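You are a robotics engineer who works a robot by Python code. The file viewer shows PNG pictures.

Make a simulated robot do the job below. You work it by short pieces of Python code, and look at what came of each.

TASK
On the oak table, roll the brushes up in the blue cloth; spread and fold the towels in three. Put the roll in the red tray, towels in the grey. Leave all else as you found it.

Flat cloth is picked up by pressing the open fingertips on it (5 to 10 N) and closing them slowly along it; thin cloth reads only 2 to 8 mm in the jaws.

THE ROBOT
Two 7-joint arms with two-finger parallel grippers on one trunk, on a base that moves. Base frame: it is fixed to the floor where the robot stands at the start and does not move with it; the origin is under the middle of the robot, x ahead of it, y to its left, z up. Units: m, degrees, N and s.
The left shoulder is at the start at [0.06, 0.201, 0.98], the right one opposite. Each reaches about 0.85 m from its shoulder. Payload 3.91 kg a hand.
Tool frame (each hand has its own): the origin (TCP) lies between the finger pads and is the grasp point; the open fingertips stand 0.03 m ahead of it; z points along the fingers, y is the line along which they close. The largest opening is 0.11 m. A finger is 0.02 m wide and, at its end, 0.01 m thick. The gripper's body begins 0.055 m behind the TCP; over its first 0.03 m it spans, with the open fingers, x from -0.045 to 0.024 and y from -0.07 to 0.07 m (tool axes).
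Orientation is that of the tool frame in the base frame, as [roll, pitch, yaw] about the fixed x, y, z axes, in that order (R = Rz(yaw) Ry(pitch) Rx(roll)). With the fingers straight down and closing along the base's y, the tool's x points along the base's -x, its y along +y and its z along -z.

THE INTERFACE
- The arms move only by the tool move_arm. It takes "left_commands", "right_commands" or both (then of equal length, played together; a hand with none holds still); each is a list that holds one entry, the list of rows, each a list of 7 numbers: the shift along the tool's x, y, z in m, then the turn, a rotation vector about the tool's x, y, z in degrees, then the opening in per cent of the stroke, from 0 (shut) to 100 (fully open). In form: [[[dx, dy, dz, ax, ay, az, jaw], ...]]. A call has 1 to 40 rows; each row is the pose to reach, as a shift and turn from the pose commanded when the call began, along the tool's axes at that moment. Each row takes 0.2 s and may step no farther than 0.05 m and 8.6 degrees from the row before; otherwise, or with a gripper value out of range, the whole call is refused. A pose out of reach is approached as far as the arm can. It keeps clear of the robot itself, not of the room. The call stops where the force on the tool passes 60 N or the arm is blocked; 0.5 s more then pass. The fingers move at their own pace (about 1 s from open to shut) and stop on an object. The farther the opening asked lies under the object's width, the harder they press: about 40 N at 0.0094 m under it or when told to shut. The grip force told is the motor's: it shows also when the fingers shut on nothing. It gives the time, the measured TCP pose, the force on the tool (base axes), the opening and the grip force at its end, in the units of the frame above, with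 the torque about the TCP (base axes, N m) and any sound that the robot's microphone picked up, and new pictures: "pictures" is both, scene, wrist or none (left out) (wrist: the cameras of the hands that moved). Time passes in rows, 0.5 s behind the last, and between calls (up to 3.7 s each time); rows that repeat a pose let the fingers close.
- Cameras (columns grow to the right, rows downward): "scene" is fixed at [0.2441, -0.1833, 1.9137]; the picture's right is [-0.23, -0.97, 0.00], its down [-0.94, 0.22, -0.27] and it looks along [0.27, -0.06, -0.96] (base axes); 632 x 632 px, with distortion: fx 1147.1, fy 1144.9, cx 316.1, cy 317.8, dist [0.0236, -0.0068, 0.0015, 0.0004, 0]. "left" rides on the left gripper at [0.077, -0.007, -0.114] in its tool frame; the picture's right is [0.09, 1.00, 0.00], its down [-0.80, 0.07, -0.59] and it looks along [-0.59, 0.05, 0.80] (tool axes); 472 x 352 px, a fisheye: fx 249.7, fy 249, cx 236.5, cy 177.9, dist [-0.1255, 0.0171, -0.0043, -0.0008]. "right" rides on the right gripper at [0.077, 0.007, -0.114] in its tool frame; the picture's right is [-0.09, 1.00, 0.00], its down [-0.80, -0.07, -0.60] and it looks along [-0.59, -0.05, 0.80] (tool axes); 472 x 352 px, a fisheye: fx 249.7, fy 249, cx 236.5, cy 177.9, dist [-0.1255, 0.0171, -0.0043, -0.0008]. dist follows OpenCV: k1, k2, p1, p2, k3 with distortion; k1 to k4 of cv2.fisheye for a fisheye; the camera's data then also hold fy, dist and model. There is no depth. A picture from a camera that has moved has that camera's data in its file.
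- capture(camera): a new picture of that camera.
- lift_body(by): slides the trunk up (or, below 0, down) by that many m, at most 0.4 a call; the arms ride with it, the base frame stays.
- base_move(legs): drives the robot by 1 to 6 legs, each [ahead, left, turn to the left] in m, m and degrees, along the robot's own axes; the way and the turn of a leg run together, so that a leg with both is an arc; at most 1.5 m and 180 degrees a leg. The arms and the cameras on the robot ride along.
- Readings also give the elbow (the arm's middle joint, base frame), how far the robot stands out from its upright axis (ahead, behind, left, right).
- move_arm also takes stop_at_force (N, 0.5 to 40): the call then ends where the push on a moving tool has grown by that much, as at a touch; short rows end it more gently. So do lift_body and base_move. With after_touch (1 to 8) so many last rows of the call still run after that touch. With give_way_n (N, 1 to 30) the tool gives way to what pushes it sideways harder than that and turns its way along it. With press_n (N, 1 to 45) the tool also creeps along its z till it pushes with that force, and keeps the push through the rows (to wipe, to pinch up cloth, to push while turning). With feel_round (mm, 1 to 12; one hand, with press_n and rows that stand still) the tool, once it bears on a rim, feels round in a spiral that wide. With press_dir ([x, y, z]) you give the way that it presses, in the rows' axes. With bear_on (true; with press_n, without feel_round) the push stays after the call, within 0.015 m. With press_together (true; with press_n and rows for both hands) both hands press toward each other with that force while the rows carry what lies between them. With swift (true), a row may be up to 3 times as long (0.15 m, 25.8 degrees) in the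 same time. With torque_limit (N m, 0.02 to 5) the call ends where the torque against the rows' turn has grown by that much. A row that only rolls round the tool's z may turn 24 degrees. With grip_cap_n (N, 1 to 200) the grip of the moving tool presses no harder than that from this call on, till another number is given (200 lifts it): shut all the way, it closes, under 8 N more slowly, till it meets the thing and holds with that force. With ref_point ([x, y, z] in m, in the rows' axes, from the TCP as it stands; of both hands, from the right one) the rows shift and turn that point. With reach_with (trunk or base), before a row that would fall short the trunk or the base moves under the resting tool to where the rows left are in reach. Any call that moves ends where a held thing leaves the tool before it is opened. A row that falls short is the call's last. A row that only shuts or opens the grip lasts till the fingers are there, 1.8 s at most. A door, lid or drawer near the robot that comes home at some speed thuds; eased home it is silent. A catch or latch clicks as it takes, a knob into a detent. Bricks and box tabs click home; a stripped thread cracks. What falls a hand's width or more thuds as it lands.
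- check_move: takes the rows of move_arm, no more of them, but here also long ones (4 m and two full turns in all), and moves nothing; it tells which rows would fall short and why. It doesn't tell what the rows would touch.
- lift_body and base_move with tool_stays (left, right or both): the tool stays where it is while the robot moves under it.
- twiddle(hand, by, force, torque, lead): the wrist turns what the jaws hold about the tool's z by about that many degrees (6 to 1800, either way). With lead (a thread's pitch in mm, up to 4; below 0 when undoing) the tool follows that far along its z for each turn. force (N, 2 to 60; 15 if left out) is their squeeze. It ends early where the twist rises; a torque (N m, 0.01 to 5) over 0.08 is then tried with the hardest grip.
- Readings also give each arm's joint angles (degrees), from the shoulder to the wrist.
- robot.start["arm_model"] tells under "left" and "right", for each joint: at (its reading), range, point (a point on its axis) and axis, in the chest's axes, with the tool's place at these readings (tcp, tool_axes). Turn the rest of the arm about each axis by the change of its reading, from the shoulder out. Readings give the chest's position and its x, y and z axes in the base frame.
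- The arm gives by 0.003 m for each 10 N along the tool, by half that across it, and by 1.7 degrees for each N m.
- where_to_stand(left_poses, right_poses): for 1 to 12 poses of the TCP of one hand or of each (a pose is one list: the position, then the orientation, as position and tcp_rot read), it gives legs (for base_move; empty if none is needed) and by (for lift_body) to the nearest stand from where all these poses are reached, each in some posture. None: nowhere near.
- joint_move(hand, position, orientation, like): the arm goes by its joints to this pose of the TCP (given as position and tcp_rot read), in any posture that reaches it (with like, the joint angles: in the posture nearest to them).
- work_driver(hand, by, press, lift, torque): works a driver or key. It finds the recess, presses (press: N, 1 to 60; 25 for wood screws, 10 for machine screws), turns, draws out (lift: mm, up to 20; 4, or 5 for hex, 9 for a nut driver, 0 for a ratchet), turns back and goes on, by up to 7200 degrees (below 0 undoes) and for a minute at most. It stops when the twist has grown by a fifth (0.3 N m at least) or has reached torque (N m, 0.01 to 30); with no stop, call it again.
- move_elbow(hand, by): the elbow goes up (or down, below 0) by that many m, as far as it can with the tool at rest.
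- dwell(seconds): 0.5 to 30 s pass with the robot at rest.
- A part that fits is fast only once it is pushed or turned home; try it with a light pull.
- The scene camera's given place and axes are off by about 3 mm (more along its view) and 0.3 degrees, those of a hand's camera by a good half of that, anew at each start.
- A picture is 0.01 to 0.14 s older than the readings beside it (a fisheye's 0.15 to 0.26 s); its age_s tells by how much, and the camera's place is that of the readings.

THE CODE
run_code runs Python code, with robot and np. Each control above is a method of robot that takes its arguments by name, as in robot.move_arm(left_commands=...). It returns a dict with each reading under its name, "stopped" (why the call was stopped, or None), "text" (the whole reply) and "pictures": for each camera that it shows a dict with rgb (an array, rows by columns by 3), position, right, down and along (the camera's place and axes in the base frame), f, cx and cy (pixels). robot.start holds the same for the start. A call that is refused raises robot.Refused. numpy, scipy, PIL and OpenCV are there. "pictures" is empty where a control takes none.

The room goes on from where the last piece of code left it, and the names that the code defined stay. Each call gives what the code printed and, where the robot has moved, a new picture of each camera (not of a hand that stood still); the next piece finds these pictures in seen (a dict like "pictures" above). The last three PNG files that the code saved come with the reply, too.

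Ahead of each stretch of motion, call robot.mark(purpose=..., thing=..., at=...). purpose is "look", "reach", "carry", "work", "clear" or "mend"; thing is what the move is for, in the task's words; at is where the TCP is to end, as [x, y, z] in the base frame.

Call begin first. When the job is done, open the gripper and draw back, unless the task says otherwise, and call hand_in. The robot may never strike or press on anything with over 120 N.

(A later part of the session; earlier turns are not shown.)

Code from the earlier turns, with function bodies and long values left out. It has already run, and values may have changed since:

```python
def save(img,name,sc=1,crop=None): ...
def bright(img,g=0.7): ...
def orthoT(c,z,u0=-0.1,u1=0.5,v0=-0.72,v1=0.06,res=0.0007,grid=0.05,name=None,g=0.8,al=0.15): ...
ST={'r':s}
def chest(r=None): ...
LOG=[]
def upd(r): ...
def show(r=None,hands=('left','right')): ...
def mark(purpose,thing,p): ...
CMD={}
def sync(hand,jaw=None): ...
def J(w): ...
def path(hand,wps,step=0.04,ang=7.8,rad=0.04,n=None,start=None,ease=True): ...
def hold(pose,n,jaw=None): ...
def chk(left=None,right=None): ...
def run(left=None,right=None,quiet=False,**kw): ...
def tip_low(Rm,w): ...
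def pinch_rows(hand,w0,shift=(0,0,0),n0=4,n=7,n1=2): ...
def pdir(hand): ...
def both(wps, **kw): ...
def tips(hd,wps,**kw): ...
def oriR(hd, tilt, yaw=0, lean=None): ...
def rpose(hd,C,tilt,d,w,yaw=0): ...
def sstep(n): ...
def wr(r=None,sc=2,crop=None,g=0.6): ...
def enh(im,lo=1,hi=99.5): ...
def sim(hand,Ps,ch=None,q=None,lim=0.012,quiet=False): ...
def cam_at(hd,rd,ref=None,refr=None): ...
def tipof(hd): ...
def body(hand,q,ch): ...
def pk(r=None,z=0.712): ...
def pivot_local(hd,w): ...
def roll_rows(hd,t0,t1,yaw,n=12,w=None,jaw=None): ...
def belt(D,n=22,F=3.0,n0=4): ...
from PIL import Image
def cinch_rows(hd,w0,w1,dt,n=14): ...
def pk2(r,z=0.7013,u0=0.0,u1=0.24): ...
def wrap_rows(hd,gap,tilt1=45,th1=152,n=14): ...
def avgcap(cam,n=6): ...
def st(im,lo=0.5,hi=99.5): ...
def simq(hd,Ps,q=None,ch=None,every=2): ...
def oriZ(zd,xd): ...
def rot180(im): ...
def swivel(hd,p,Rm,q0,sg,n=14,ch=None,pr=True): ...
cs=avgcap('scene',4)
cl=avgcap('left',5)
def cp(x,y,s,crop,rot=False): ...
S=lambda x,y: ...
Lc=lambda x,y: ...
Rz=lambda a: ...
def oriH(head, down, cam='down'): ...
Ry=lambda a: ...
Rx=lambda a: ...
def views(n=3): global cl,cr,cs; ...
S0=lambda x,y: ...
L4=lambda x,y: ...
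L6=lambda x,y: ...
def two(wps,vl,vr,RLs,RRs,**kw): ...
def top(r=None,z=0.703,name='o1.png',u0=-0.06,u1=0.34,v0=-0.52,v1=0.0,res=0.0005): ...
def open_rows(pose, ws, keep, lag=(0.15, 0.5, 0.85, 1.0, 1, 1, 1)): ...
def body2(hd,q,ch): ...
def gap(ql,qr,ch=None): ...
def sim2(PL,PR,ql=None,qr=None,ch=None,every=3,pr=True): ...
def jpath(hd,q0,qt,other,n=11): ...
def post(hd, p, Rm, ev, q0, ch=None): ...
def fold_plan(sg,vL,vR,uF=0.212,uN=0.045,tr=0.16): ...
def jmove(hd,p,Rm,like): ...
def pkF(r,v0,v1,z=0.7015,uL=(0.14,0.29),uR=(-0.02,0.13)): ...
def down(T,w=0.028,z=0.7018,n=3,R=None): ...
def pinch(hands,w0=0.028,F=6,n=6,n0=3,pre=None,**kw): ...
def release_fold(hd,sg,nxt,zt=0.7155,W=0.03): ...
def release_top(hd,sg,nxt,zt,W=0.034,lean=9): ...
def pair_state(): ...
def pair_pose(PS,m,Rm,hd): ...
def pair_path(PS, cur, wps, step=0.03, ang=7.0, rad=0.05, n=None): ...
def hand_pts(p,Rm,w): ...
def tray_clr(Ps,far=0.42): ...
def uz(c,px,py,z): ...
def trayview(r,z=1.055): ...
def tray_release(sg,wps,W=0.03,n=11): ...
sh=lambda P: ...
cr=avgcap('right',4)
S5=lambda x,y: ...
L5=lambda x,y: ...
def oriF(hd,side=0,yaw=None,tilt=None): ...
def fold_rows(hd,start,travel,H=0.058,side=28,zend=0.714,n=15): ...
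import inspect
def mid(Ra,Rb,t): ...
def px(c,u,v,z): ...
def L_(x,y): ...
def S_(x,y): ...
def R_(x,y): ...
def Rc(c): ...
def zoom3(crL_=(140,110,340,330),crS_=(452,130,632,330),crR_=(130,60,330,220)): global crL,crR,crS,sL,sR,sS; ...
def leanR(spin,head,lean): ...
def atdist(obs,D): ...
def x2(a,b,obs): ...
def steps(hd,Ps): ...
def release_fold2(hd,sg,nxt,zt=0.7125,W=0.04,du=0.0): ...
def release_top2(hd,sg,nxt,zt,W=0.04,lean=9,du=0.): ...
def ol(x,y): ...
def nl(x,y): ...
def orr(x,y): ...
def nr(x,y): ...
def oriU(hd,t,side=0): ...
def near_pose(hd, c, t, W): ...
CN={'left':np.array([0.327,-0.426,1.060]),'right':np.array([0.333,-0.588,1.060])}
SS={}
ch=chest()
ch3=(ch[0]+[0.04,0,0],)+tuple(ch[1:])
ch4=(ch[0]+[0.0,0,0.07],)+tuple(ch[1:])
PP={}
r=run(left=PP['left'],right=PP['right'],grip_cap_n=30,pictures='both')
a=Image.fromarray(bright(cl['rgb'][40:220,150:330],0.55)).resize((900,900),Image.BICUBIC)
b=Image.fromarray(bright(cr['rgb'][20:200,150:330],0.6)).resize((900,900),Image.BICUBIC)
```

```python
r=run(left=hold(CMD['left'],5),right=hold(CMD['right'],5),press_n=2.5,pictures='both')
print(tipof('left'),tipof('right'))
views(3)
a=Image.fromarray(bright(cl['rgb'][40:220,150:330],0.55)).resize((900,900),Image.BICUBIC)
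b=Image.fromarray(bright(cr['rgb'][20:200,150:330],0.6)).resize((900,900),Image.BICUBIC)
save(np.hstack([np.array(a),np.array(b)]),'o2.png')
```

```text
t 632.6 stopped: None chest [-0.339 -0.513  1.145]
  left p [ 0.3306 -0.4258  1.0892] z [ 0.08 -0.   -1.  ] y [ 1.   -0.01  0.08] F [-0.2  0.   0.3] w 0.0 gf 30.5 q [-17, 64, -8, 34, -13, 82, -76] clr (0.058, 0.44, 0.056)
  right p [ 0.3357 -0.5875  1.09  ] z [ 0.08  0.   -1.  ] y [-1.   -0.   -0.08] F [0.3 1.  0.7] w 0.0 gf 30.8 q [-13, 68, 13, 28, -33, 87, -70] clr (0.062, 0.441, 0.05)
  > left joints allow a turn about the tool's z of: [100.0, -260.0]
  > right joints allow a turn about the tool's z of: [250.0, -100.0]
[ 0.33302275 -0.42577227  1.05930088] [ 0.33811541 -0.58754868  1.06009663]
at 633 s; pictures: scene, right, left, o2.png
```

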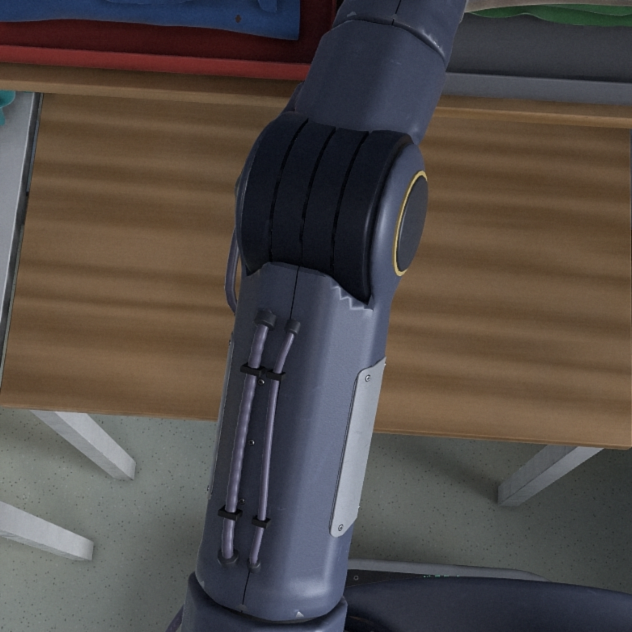

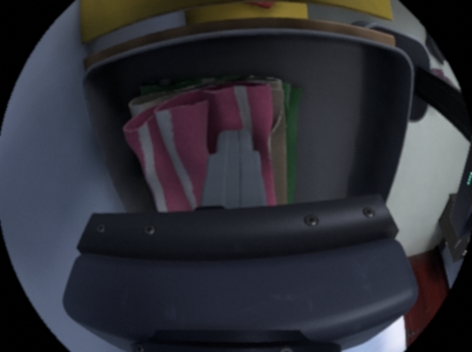

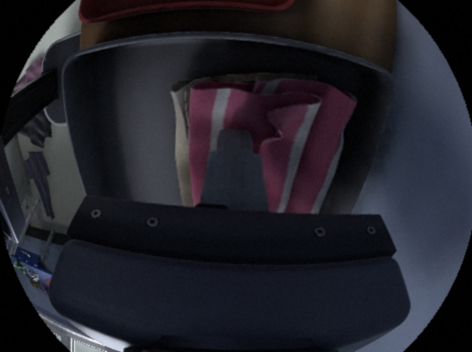

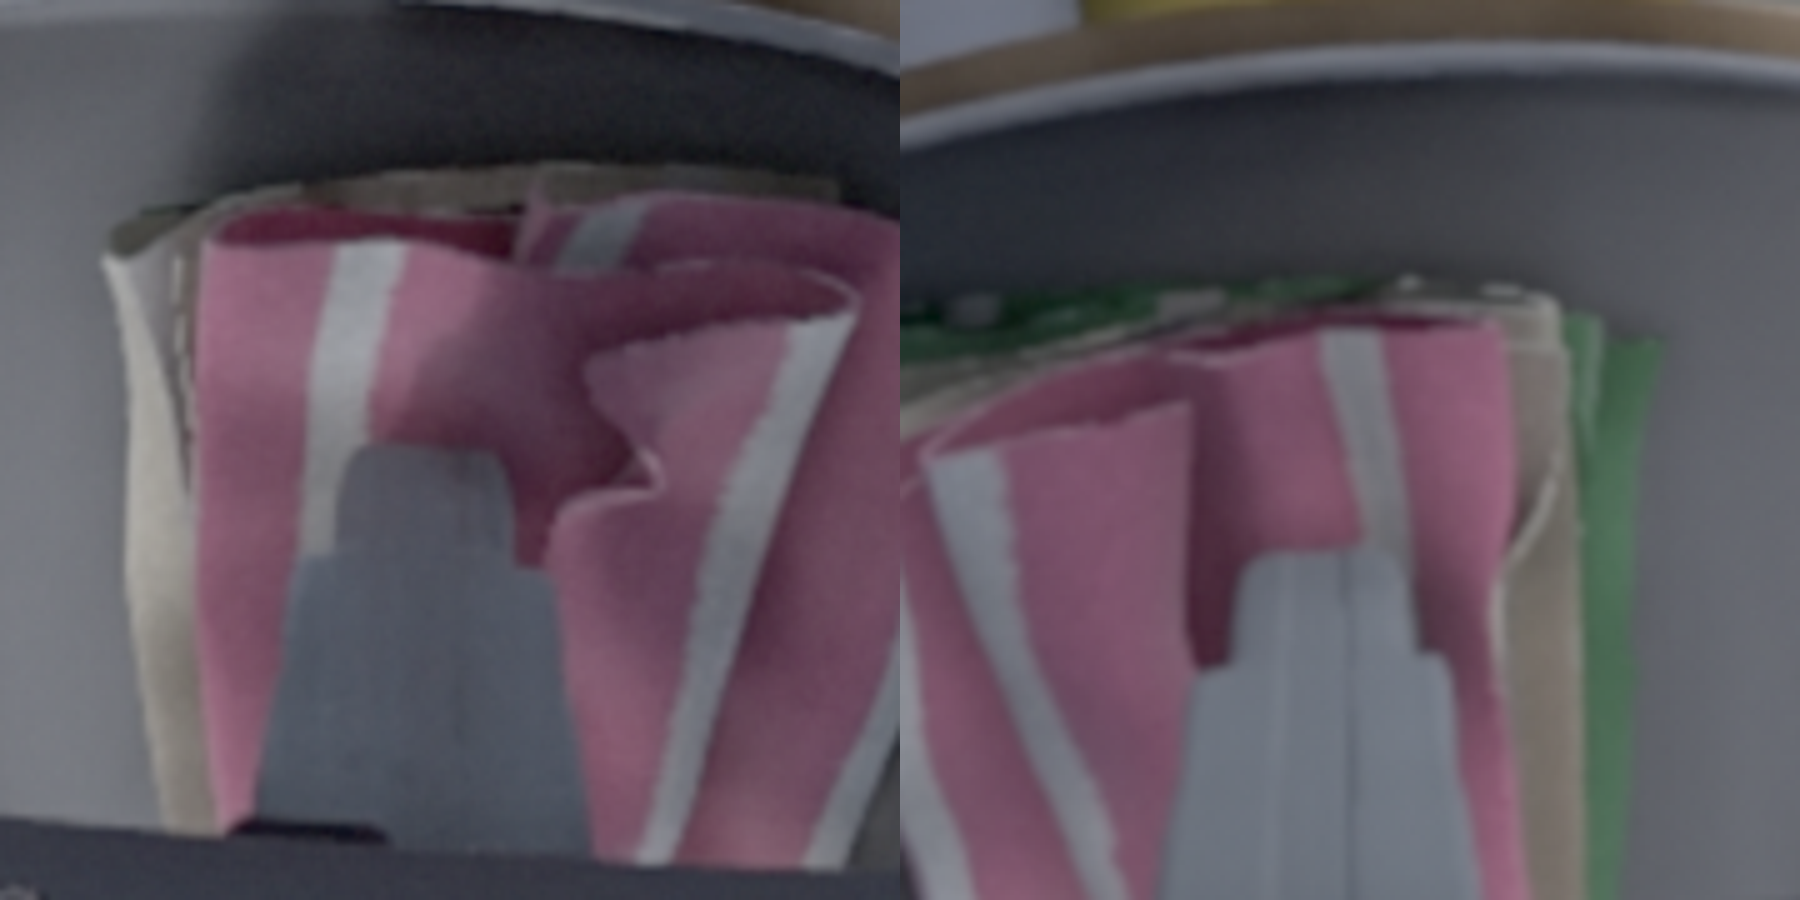

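```python
SS={}
Wc=[0.014,0.026,0.038,0.050,0.062,0.062,0.062]; Wl=[0.002,0.011,0.023,0.035,0.047,0.058,0.062]; Ts=[4.5,4.5,5,6,7.5,9,10]; Zs=[1.0575,1.056,1.0555,1.0555,1.0555,1.0555,1.0555]
for hd in CN:
    c=tipof(hd)-[0.005,0,0]; SS[hd]=[]
    for wc,wl,t,z_ in zip(Wc,Wl,Ts,Zs):
        k=near_pose(hd,[c[0],c[1],z_],t,wl); k[2]=J(wc); SS[hd].append(k)
    print(hd,tray_clr(SS[hd][-1:]),round(hand_pts(SS[hd][-1][0],SS[hd][-1][1],0.062)[:,0].max(),4))
sim2(SS['left'],SS['right'],every=6); chk(SS['left'],SS['right'])
r=run(left=SS['left'],right=SS['right'],pictures='both')
views(3)
a=Image.fromarray(bright(cl['rgb'][40:220,150:330],0.55)).resize((900,900),Image.BICUBIC)
b=Image.fromarray(bright(cr['rgb'][20:200,150:330],0.6)).resize((900,900),Image.BICUBIC)
save(np.hstack([np.array(a),np.array(b)]),'o2.png')
```

```text
left [0.0687 0.0134 1.0546] 0.4177
right [0.0726 0.0083 1.0546] 0.4227
0 L [-17, 65, -8, 33, -13, 83, -75] (0.058, 0.437, 0.053) R [-13, 69, 13, 26, -33, 87, -71] (0.06, 0.437, 0.048) gap 0.04 err 0.0002
6 L [-17, 68, -9, 28, -14, 80, -76] (0.069, 0.433, 0.032) R [-14, 72, 13, 20, -34, 85, -73] (0.073, 0.433, 0.027) gap 0.039 err 0.0001
 => min gap 0.039 min clr [0.058 0.433 0.027] err 0.0002
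 sim left 7 rows; min clr shelf/table/wall [0.058 0.433 0.032] at [0 6 6] err 0.0002 q [-17, 68, -9, 28, -14, 80, -76]
 sim right 7 rows; min clr shelf/table/wall [0.06  0.433 0.027] at [0 6 5] err 0.0002 q [-14, 72, 13, 20, -34, 85, -73]
 check: every row is in reach
t 634.6 stopped: None chest [-0.339 -0.513  1.145]
  left p [ 0.3582 -0.4255  1.0912] z [ 0.17 -0.   -0.99] y [0.99 0.   0.17] F [-0.   0.1  0. ] w 0.0622 gf 0.1 q [-17, 67, -9, 29, -14, 79, -76] clr (0.068, 0.435, 0.034)
  right p [ 0.3643 -0.5879  1.0907] z [ 0.17  0.   -0.99] y [-0.99  0.   -0.17] F [-0.   1.5  0.5] w 0.0621 gf 0.2 q [-14, 72, 12, 20, -34, 85, -73] clr (0.073, 0.434, 0.028)
  > left joints allow a turn about the tool's z of: [100.0, -260.0]
  > right joints allow a turn about the tool's z of: [250.0, -100.0]
at 635 s; pictures: scene, right, left, o2.png
```

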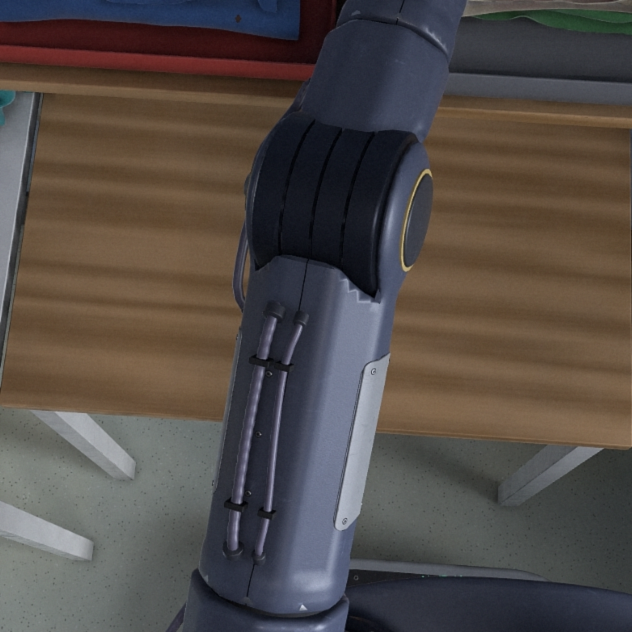

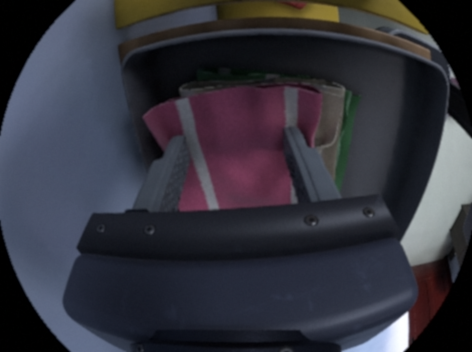

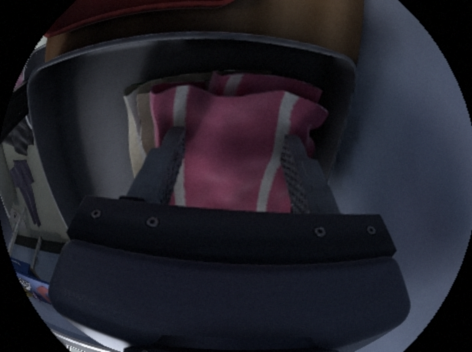

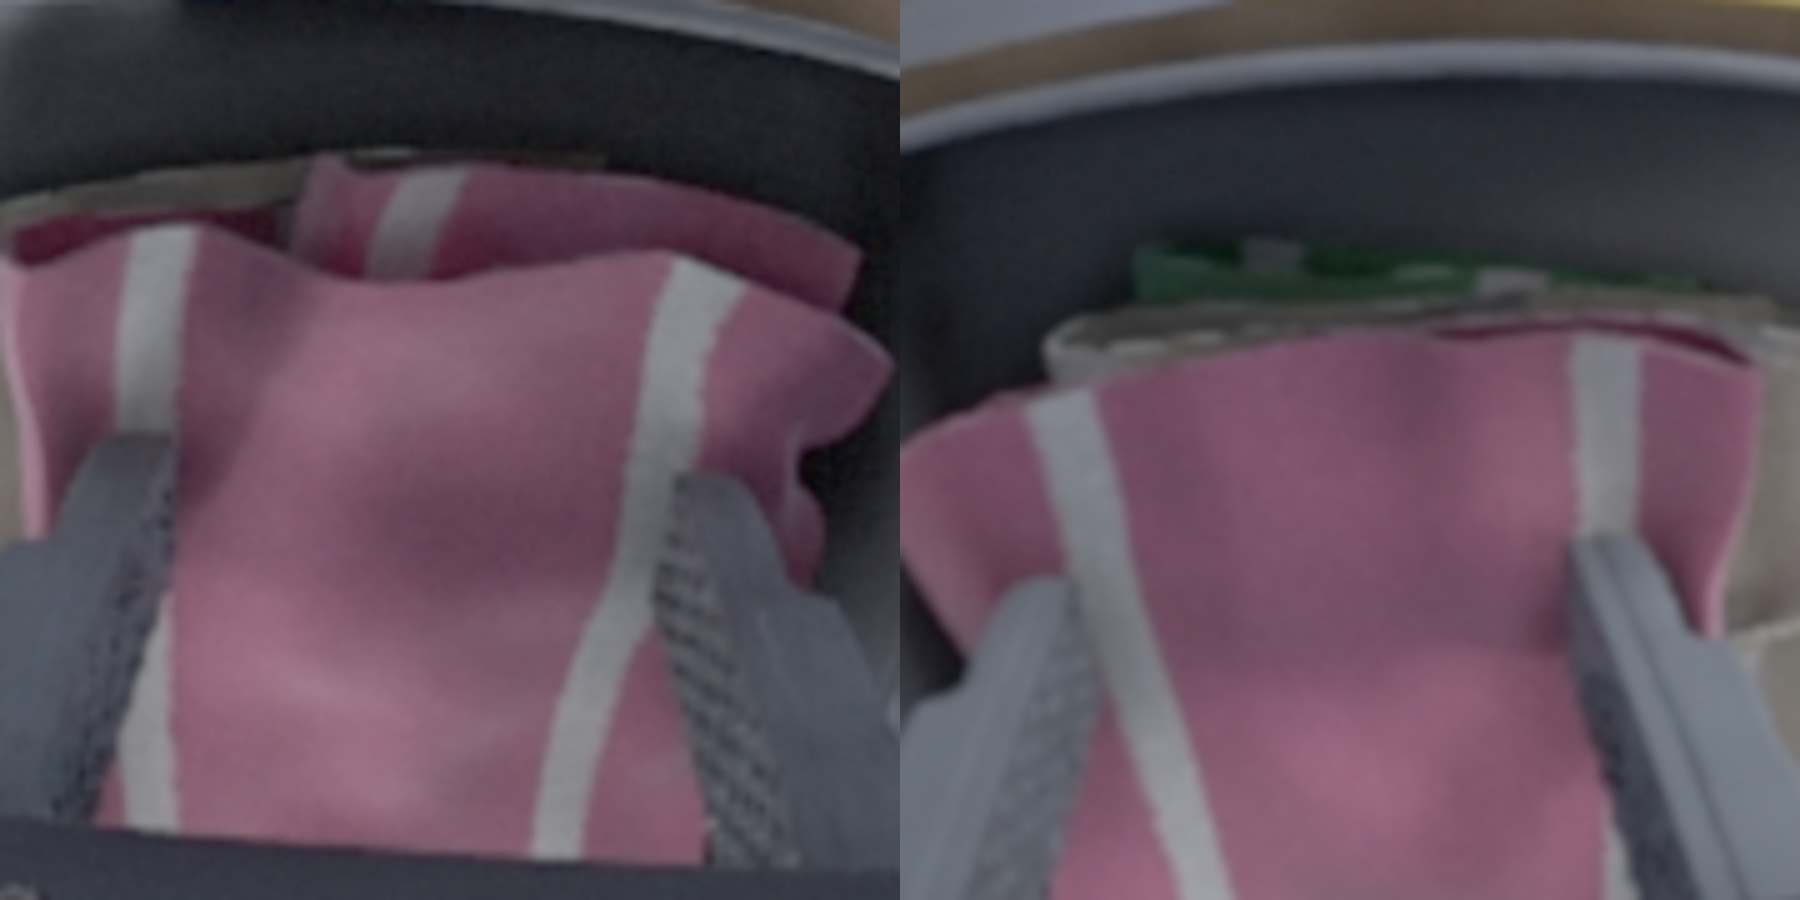

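```python
show()
```

```text
t 634.6 stopped: None chest [-0.339 -0.513  1.145]
  left p [ 0.3582 -0.4255  1.0912] z [ 0.17 -0.   -0.99] y [0.99 0.   0.17] F [-0.   0.1  0. ] w 0.0622 gf 0.1 q [-17, 67, -9, 29, -14, 79, -76] clr (0.068, 0.435, 0.034)
  right p [ 0.3643 -0.5879  1.0907] z [ 0.17  0.   -0.99] y [-0.99  0.   -0.17] F [-0.   1.5  0.5] w 0.0621 gf 0.2 q [-14, 72, 12, 20, -34, 85, -73] clr (0.073, 0.434, 0.028)
  > left joints allow a turn about the tool's z of: [100.0, -260.0]
  > right joints allow a turn about the tool's z of: [250.0, -100.0]
at 635 s; pictures: none, as the robot has not moved
```

```python
print(tipof('left'),tipof('right'),CMD['left'][2],CMD['right'][2])
def plan(hd,v):
    t=tipof(hd)
    return [(np.array([t[0]-0.004,t[1],1.095]),oriU(hd,13),None),
            (np.array([0.335,t[1],1.15]),oriU(hd,24),None),
            (np.array([0.27,v,1.185]),oriU(hd,30),None),
            (np.array([0.17,v,1.19]),oriU(hd,35),None)]
wl=plan('left',-0.41); wr=plan('right',-0.60)
PL=tips('left',wl,step=0.03); PR=tips('right',wr,step=0.03)
n=max(len(PL),len(PR)); PL=tips('left',wl,step=0.03,n=n); PR=tips('right',wr,step=0.03,n=n)
print(len(PL),len(PR))
for a,b in zip(PL,PR): print((a[0]+a[1][:,2]*0.03).round(3),a[2],(b[0]+b[1][:,2]*0.03).round(3),b[2])
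print(tray_clr(PL),tray_clr(PR))
sim2(PL,PR,every=1); chk(PL,PR)
```

```text
[ 0.36340299 -0.42560221  1.0616469 ] [ 0.36945371 -0.5878104   1.06114677] 56.36363636363636 56.36363636363636
11 11
[ 0.362 -0.426  1.077] 56.36363636363636 [ 0.368 -0.588  1.077] 56.36363636363636
[ 0.355 -0.426  1.104] 56.36363636363637 [ 0.36  -0.588  1.104] 56.36363636363636
[ 0.344 -0.425  1.129] 56.36363636363636 [ 0.347 -0.588  1.128] 56.36363636363636
[ 0.327 -0.423  1.15 ] 56.36363636363636 [ 0.329 -0.59   1.149] 56.36363636363636
[ 0.305 -0.418  1.166] 56.36363636363636 [ 0.307 -0.593  1.165] 56.36363636363636
[ 0.281 -0.414  1.177] 56.36363636363636 [ 0.282 -0.597  1.177] 56.36363636363636
[ 0.255 -0.411  1.184] 56.36363636363636 [ 0.256 -0.599  1.184] 56.36363636363636
[ 0.227 -0.41   1.187] 56.36363636363637 [ 0.228 -0.6    1.187] 56.36363636363637
[ 0.2   -0.41   1.188] 56.36363636363636 [ 0.2   -0.6    1.188] 56.36363636363636
[ 0.178 -0.41   1.19 ] 56.36363636363636 [ 0.178 -0.6    1.19 ] 56.36363636363636
[ 0.17 -0.41  1.19] 56.36363636363636 [ 0.17 -0.6   1.19] 56.36363636363636
[0.0722 0.0182 1.0689] [0.072  0.0122 1.0686]
0 L [-17, 65, -9, 30, -14, 79, -76] (0.076, 0.446, 0.037) R [-14, 69, 12, 23, -34, 84, -72] (0.08, 0.446, 0.03) gap 0.041 err 0.0002
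1 L [-20, 59, -10, 39, -15, 73, -74] (0.088, 0.466, 0.05) R [-14, 62, 12, 34, -35, 78, -68] (0.09, 0.468, 0.045) gap 0.041 err 0.0001
2 L [-22, 52, -11, 49, -17, 66, -72] (0.1, 0.466, 0.069) R [-15, 54, 11, 45, -36, 71, -64] (0.1, 0.468, 0.066) gap 0.042 err 0.0001
3 L [-25, 45, -12, 58, -19, 60, -69] (0.113, 0.466, 0.094) R [-16, 47, 11, 56, -38, 65, -60] (0.112, 0.468, 0.091) gap 0.047 err 0.0001
4 L [-28, 39, -14, 67, -21, 56, -67] (0.124, 0.466, 0.121) R [-17, 41, 10, 65, -39, 61, -57] (0.123, 0.468, 0.119) gap 0.056 err 0.0
5 L [-31, 34, -15, 75, -23, 52, -64] (0.136, 0.466, 0.149) R [-17, 35, 10, 73, -41, 58, -53] (0.135, 0.468, 0.147) gap 0.066 err 0.0
6 L [-34, 28, -17, 82, -26, 50, -61] (0.149, 0.466, 0.178) R [-19, 30, 9, 81, -42, 55, -50] (0.149, 0.468, 0.177) gap 0.073 err 0.0
7 L [-38, 24, -18, 89, -30, 47, -56] (0.163, 0.466, 0.208) R [-20, 25, 9, 88, -44, 53, -46] (0.163, 0.468, 0.208) gap 0.076 err 0.0
8 L [-42, 19, -20, 96, -34, 46, -52] (0.18, 0.466, 0.238) R [-22, 20, 8, 95, -46, 51, -42] (0.18, 0.468, 0.238) gap 0.078 err 0.0
9 L [-45, 16, -20, 101, -37, 45, -47] (0.192, 0.466, 0.262) R [-23, 17, 8, 100, -47, 50, -38] (0.192, 0.468, 0.262) gap 0.08 err 0.0
10 L [-46, 14, -21, 103, -38, 45, -46] (0.196, 0.466, 0.271) R [-24, 16, 8, 101, -48, 50, -37] (0.196, 0.468, 0.271) gap 0.081 err 0.0002
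 => min gap 0.041 min clr [0.076 0.446 0.03 ] err 0.0002
 sim left 11 rows; min clr shelf/table/wall [0.076 0.446 0.037] at [0 0 0] err 0.0002 q [-46, 14, -21, 103, -38, 45, -46]
 sim right 11 rows; min clr shelf/table/wall [0.08  0.446 0.03 ] at [0 0 0] err 0.0001 q [-24, 16, 8, 101, -48, 50, -37]
 check: every row is in reach
at 637 s; pictures: scene
```

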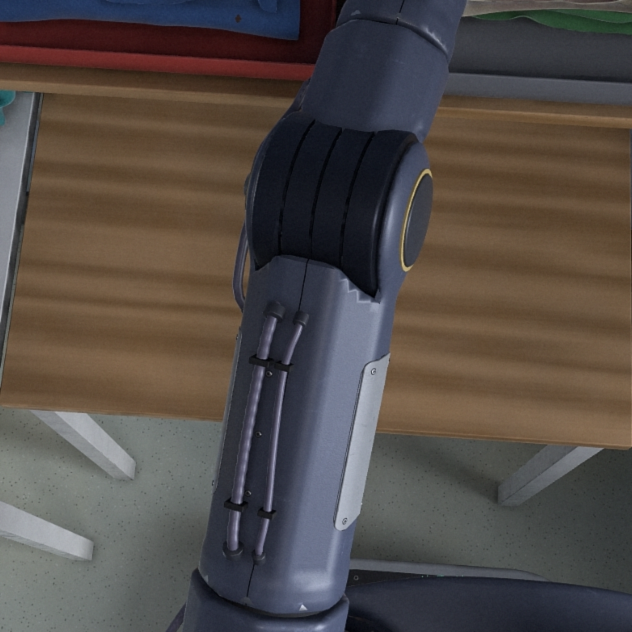

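```python
def plan(hd,v):
    t=tipof(hd); j=CMD[hd][2]
    return [(np.array([t[0]-0.004,t[1],1.095]),oriU(hd,13),j),
            (np.array([0.335,t[1],1.15]),oriU(hd,24),j),
            (np.array([0.27,v,1.185]),oriU(hd,30),80),
            (np.array([0.17,v,1.19]),oriU(hd,35),100)]
wl=plan('left',-0.41); wr=plan('right',-0.60)
PL=tips('left',wl,step=0.03); PR=tips('right',wr,step=0.03)
n=max(len(PL),len(PR)); PL=tips('left',wl,step=0.03,n=n); PR=tips('right',wr,step=0.03,n=n)
mark('clear','towels in the grey tray',PL[-1][0])
r=run(left=PL,right=PR,pictures='wrist')
views(5)
trayview({'pictures':{'left':cl,'right':cr}},z=1.07)
```

```text
t 640.7 stopped: None chest [-0.341 -0.513  1.145]
  left p [ 0.1521 -0.4114  1.2141] z [ 0.57  0.   -0.82] y [ 0.82 -0.    0.57] F [ 0.4 -0.2  0. ] w 0.1078 gf 0.0 q [-45, 14, -19, 103, -39, 45, -45] clr (0.198, 0.467, 0.274)
  right p [ 0.1515 -0.5991  1.2145] z [ 0.57 -0.   -0.82] y [-0.82  0.   -0.57] F [0.6 1.4 0.1] w 0.1084 gf 0.0 q [-25, 16, 8, 101, -48, 50, -37] clr (0.198, 0.469, 0.274)
  > left joints allow a turn about the tool's z of: [130.0, -300.0]
  > right joints allow a turn about the tool's z of: [290.0, -140.0]
at 641 s; pictures: scene, right, left, o1.png
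```

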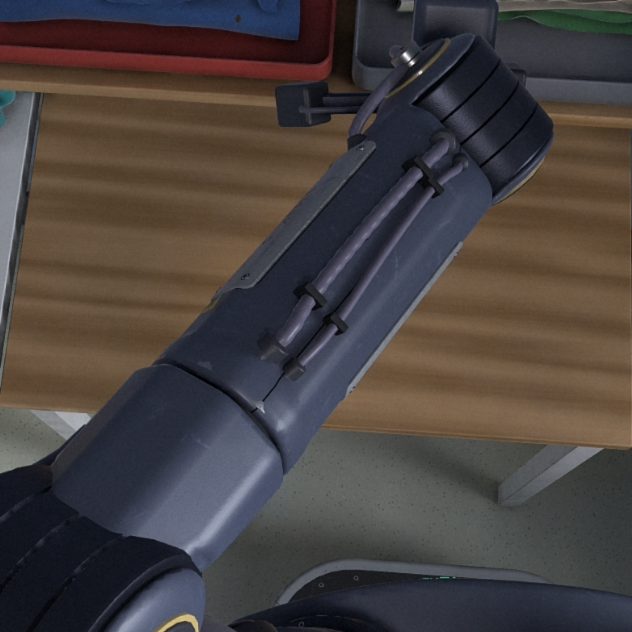

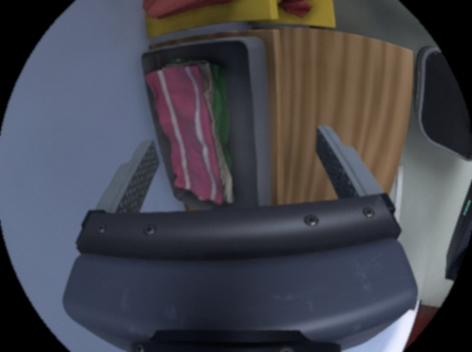

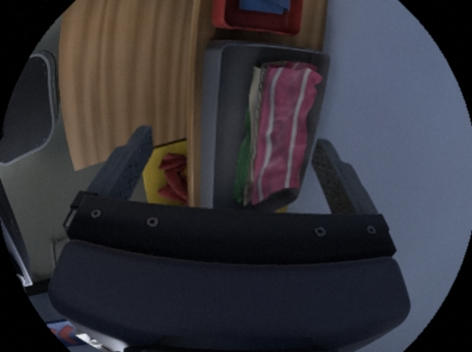

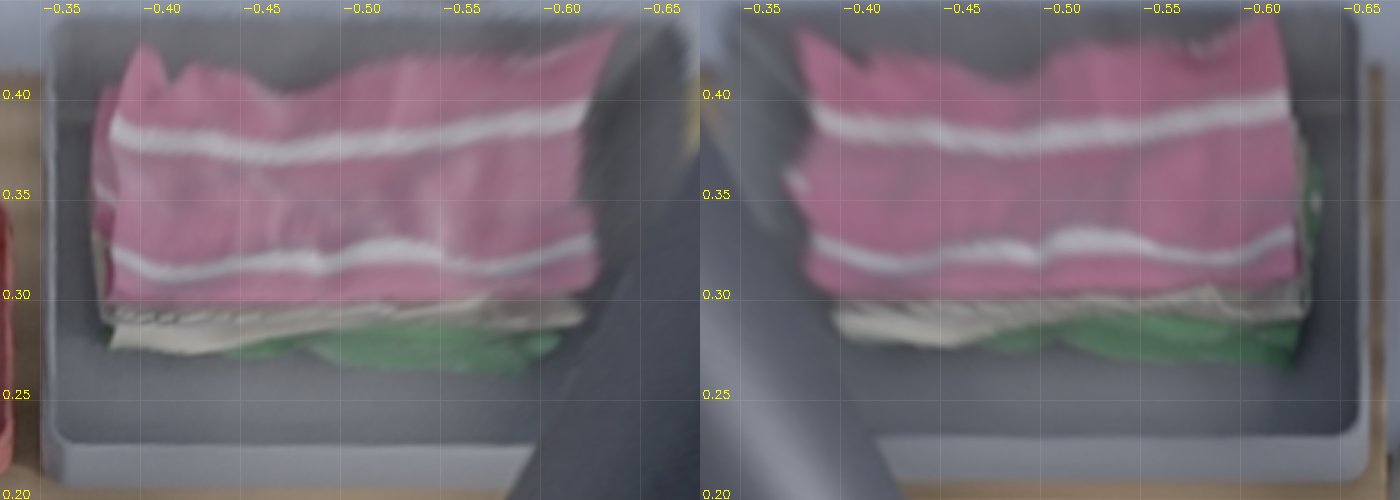

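```python
import cv2
def crop(c,x0,x1,y0,y1,s,g=0.6):
    im=np.asarray(c['rgb']).astype(np.float32)[y0:y1,x0:x1]
    im=cv2.resize(im,None,fx=s,fy=s,interpolation=cv2.INTER_CUBIC)
    return (255*np.clip(im/255*1.3,0,1)**g).astype(np.uint8)
a=crop(cl,190,350,0,220,5); b=crop(cr,120,280,0,220,5)
save(np.hstack([a,b]),'o1.png')
save(crop(cs,0,632,0,130,2.5),'o2.png')
```

```text
at 641 s; pictures: o1.png, o2.png
```

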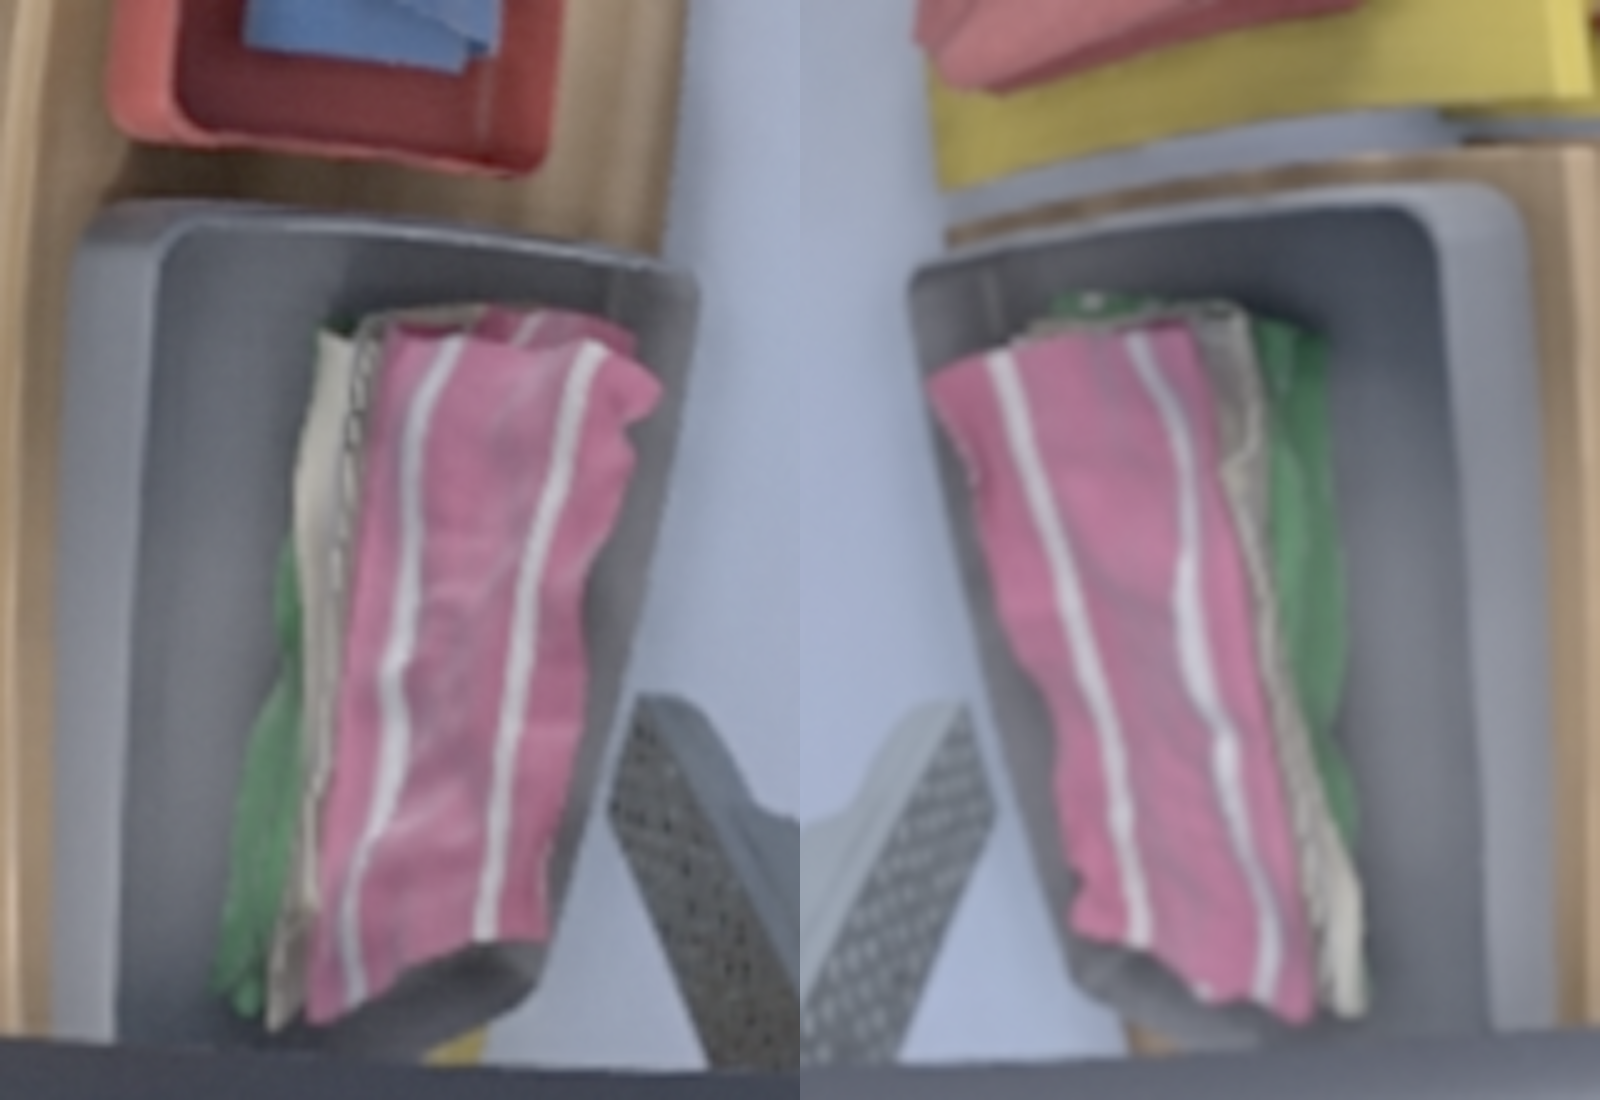

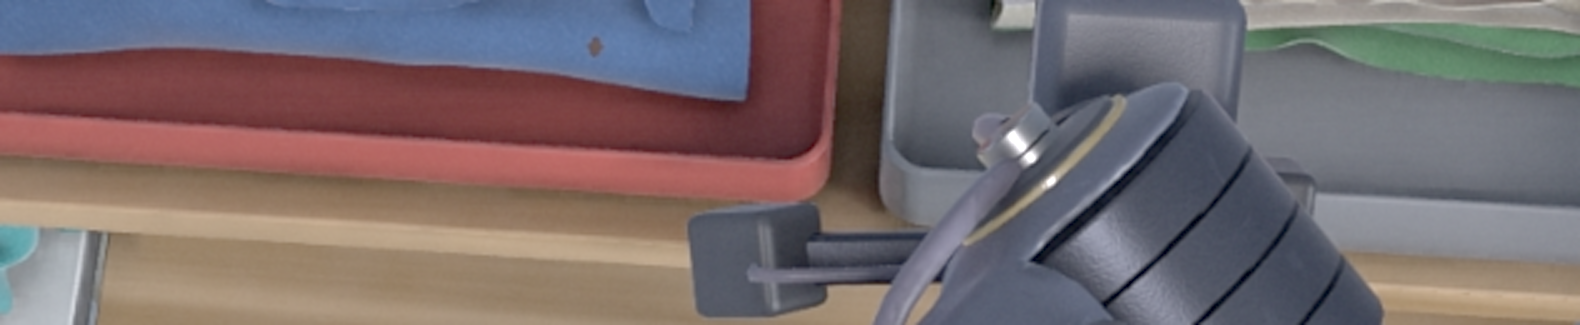

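```python
c9=avgcap('scene',10)
save(crop(c9,200,310,0,60,12,g=0.8),'o1.png')
save(crop(c9,0,340,0,90,4.5,g=0.8),'o2.png')
import glob,os
print(sorted([(os.path.basename(f)) for f in glob.glob('*.png')]))
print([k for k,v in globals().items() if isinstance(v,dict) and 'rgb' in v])
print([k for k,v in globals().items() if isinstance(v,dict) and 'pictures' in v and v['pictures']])
```

```text
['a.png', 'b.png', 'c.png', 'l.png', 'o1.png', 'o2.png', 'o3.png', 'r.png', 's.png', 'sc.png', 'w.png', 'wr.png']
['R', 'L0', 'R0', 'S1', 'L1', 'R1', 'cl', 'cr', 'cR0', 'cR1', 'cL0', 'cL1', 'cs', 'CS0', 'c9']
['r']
at 641 s; pictures: o1.png, o2.png
```

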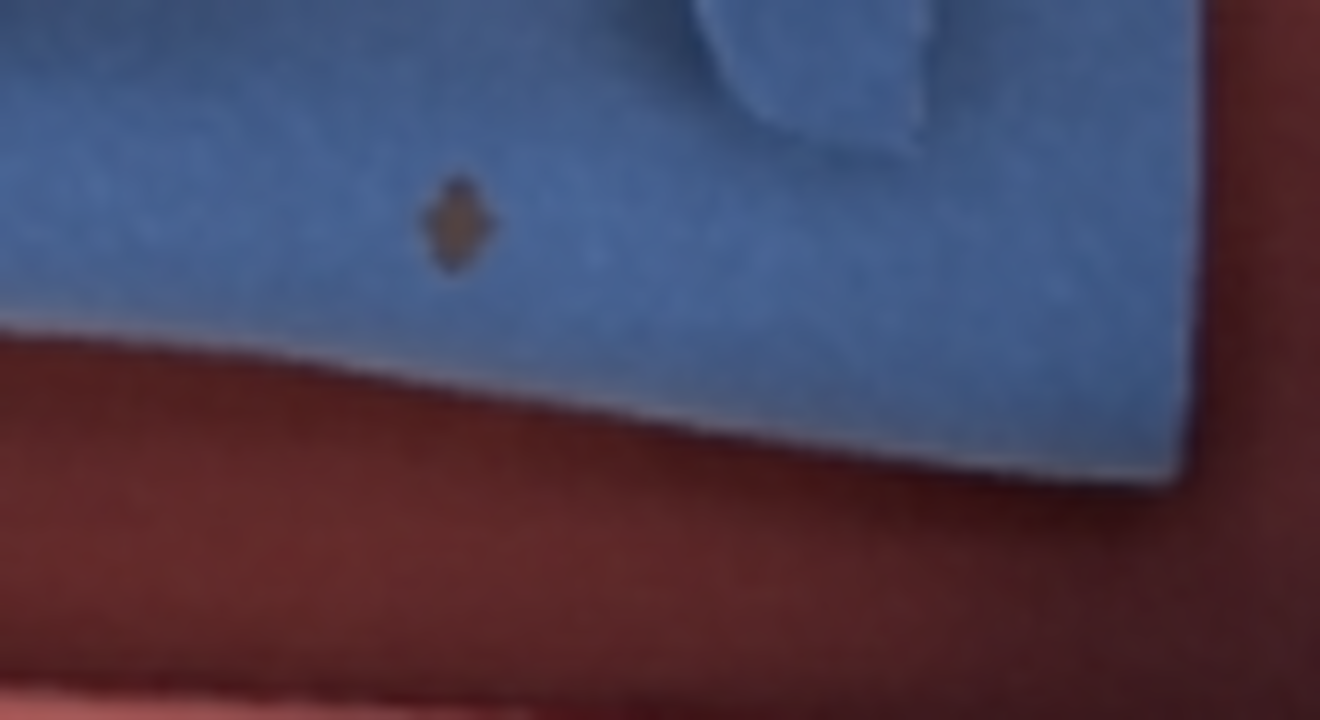

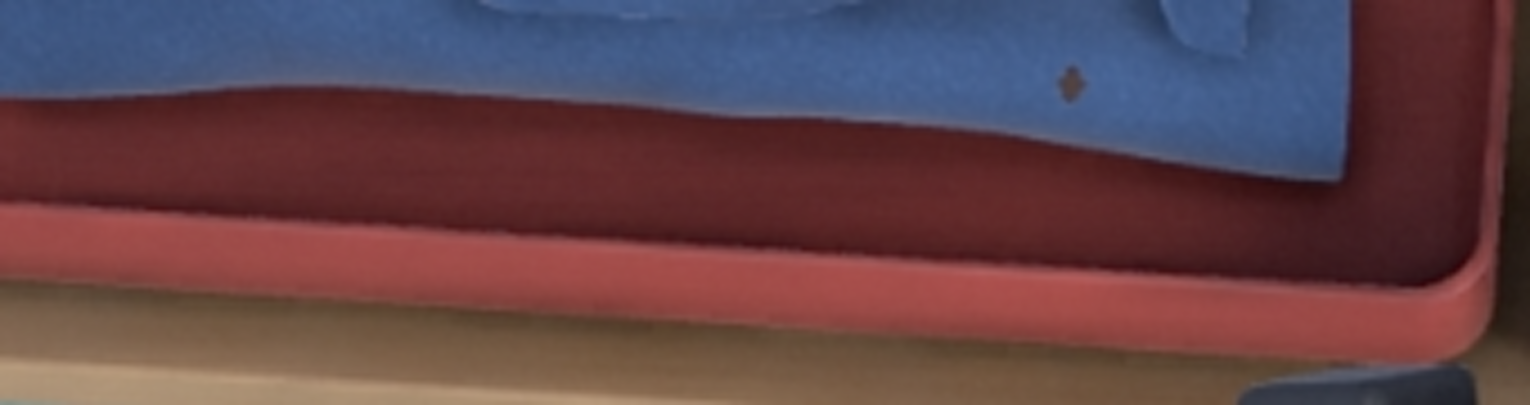

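```python
ims=[]
for k in ['S1','CS0','c9']:
    c=globals()[k]; print(k,np.asarray(c['rgb']).shape)
    if np.asarray(c['rgb']).shape[0]==632: ims.append(crop(c,0,632,0,130,2.2,g=0.8))
save(np.vstack(ims),'o1.png')
save(bright(np.asarray(c9['rgb']).astype(np.uint8)),'o2.png')
```

```text
S1 (632, 632, 3)
CS0 (632, 632, 3)
c9 (632, 632, 3)
at 641 s; pictures: o1.png, o2.png
```

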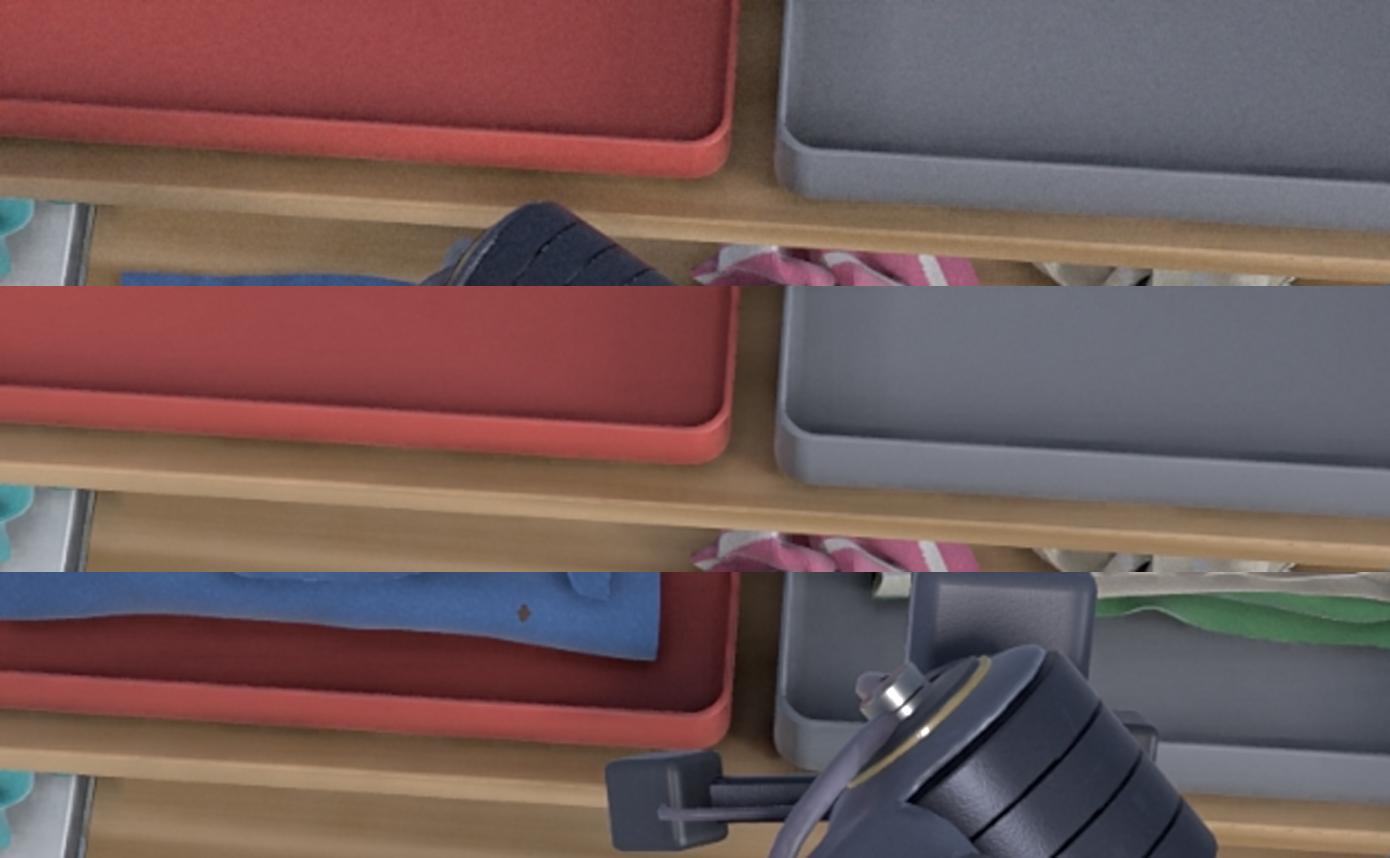

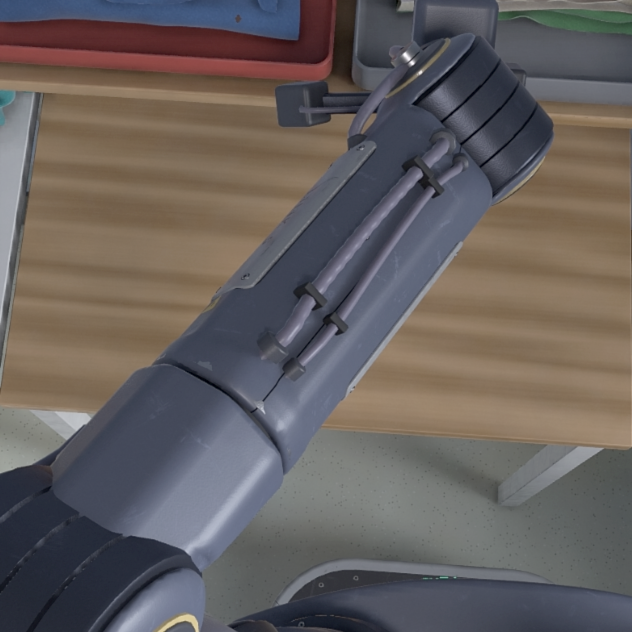

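Request:
hand_in()

```text
Handed in.
```

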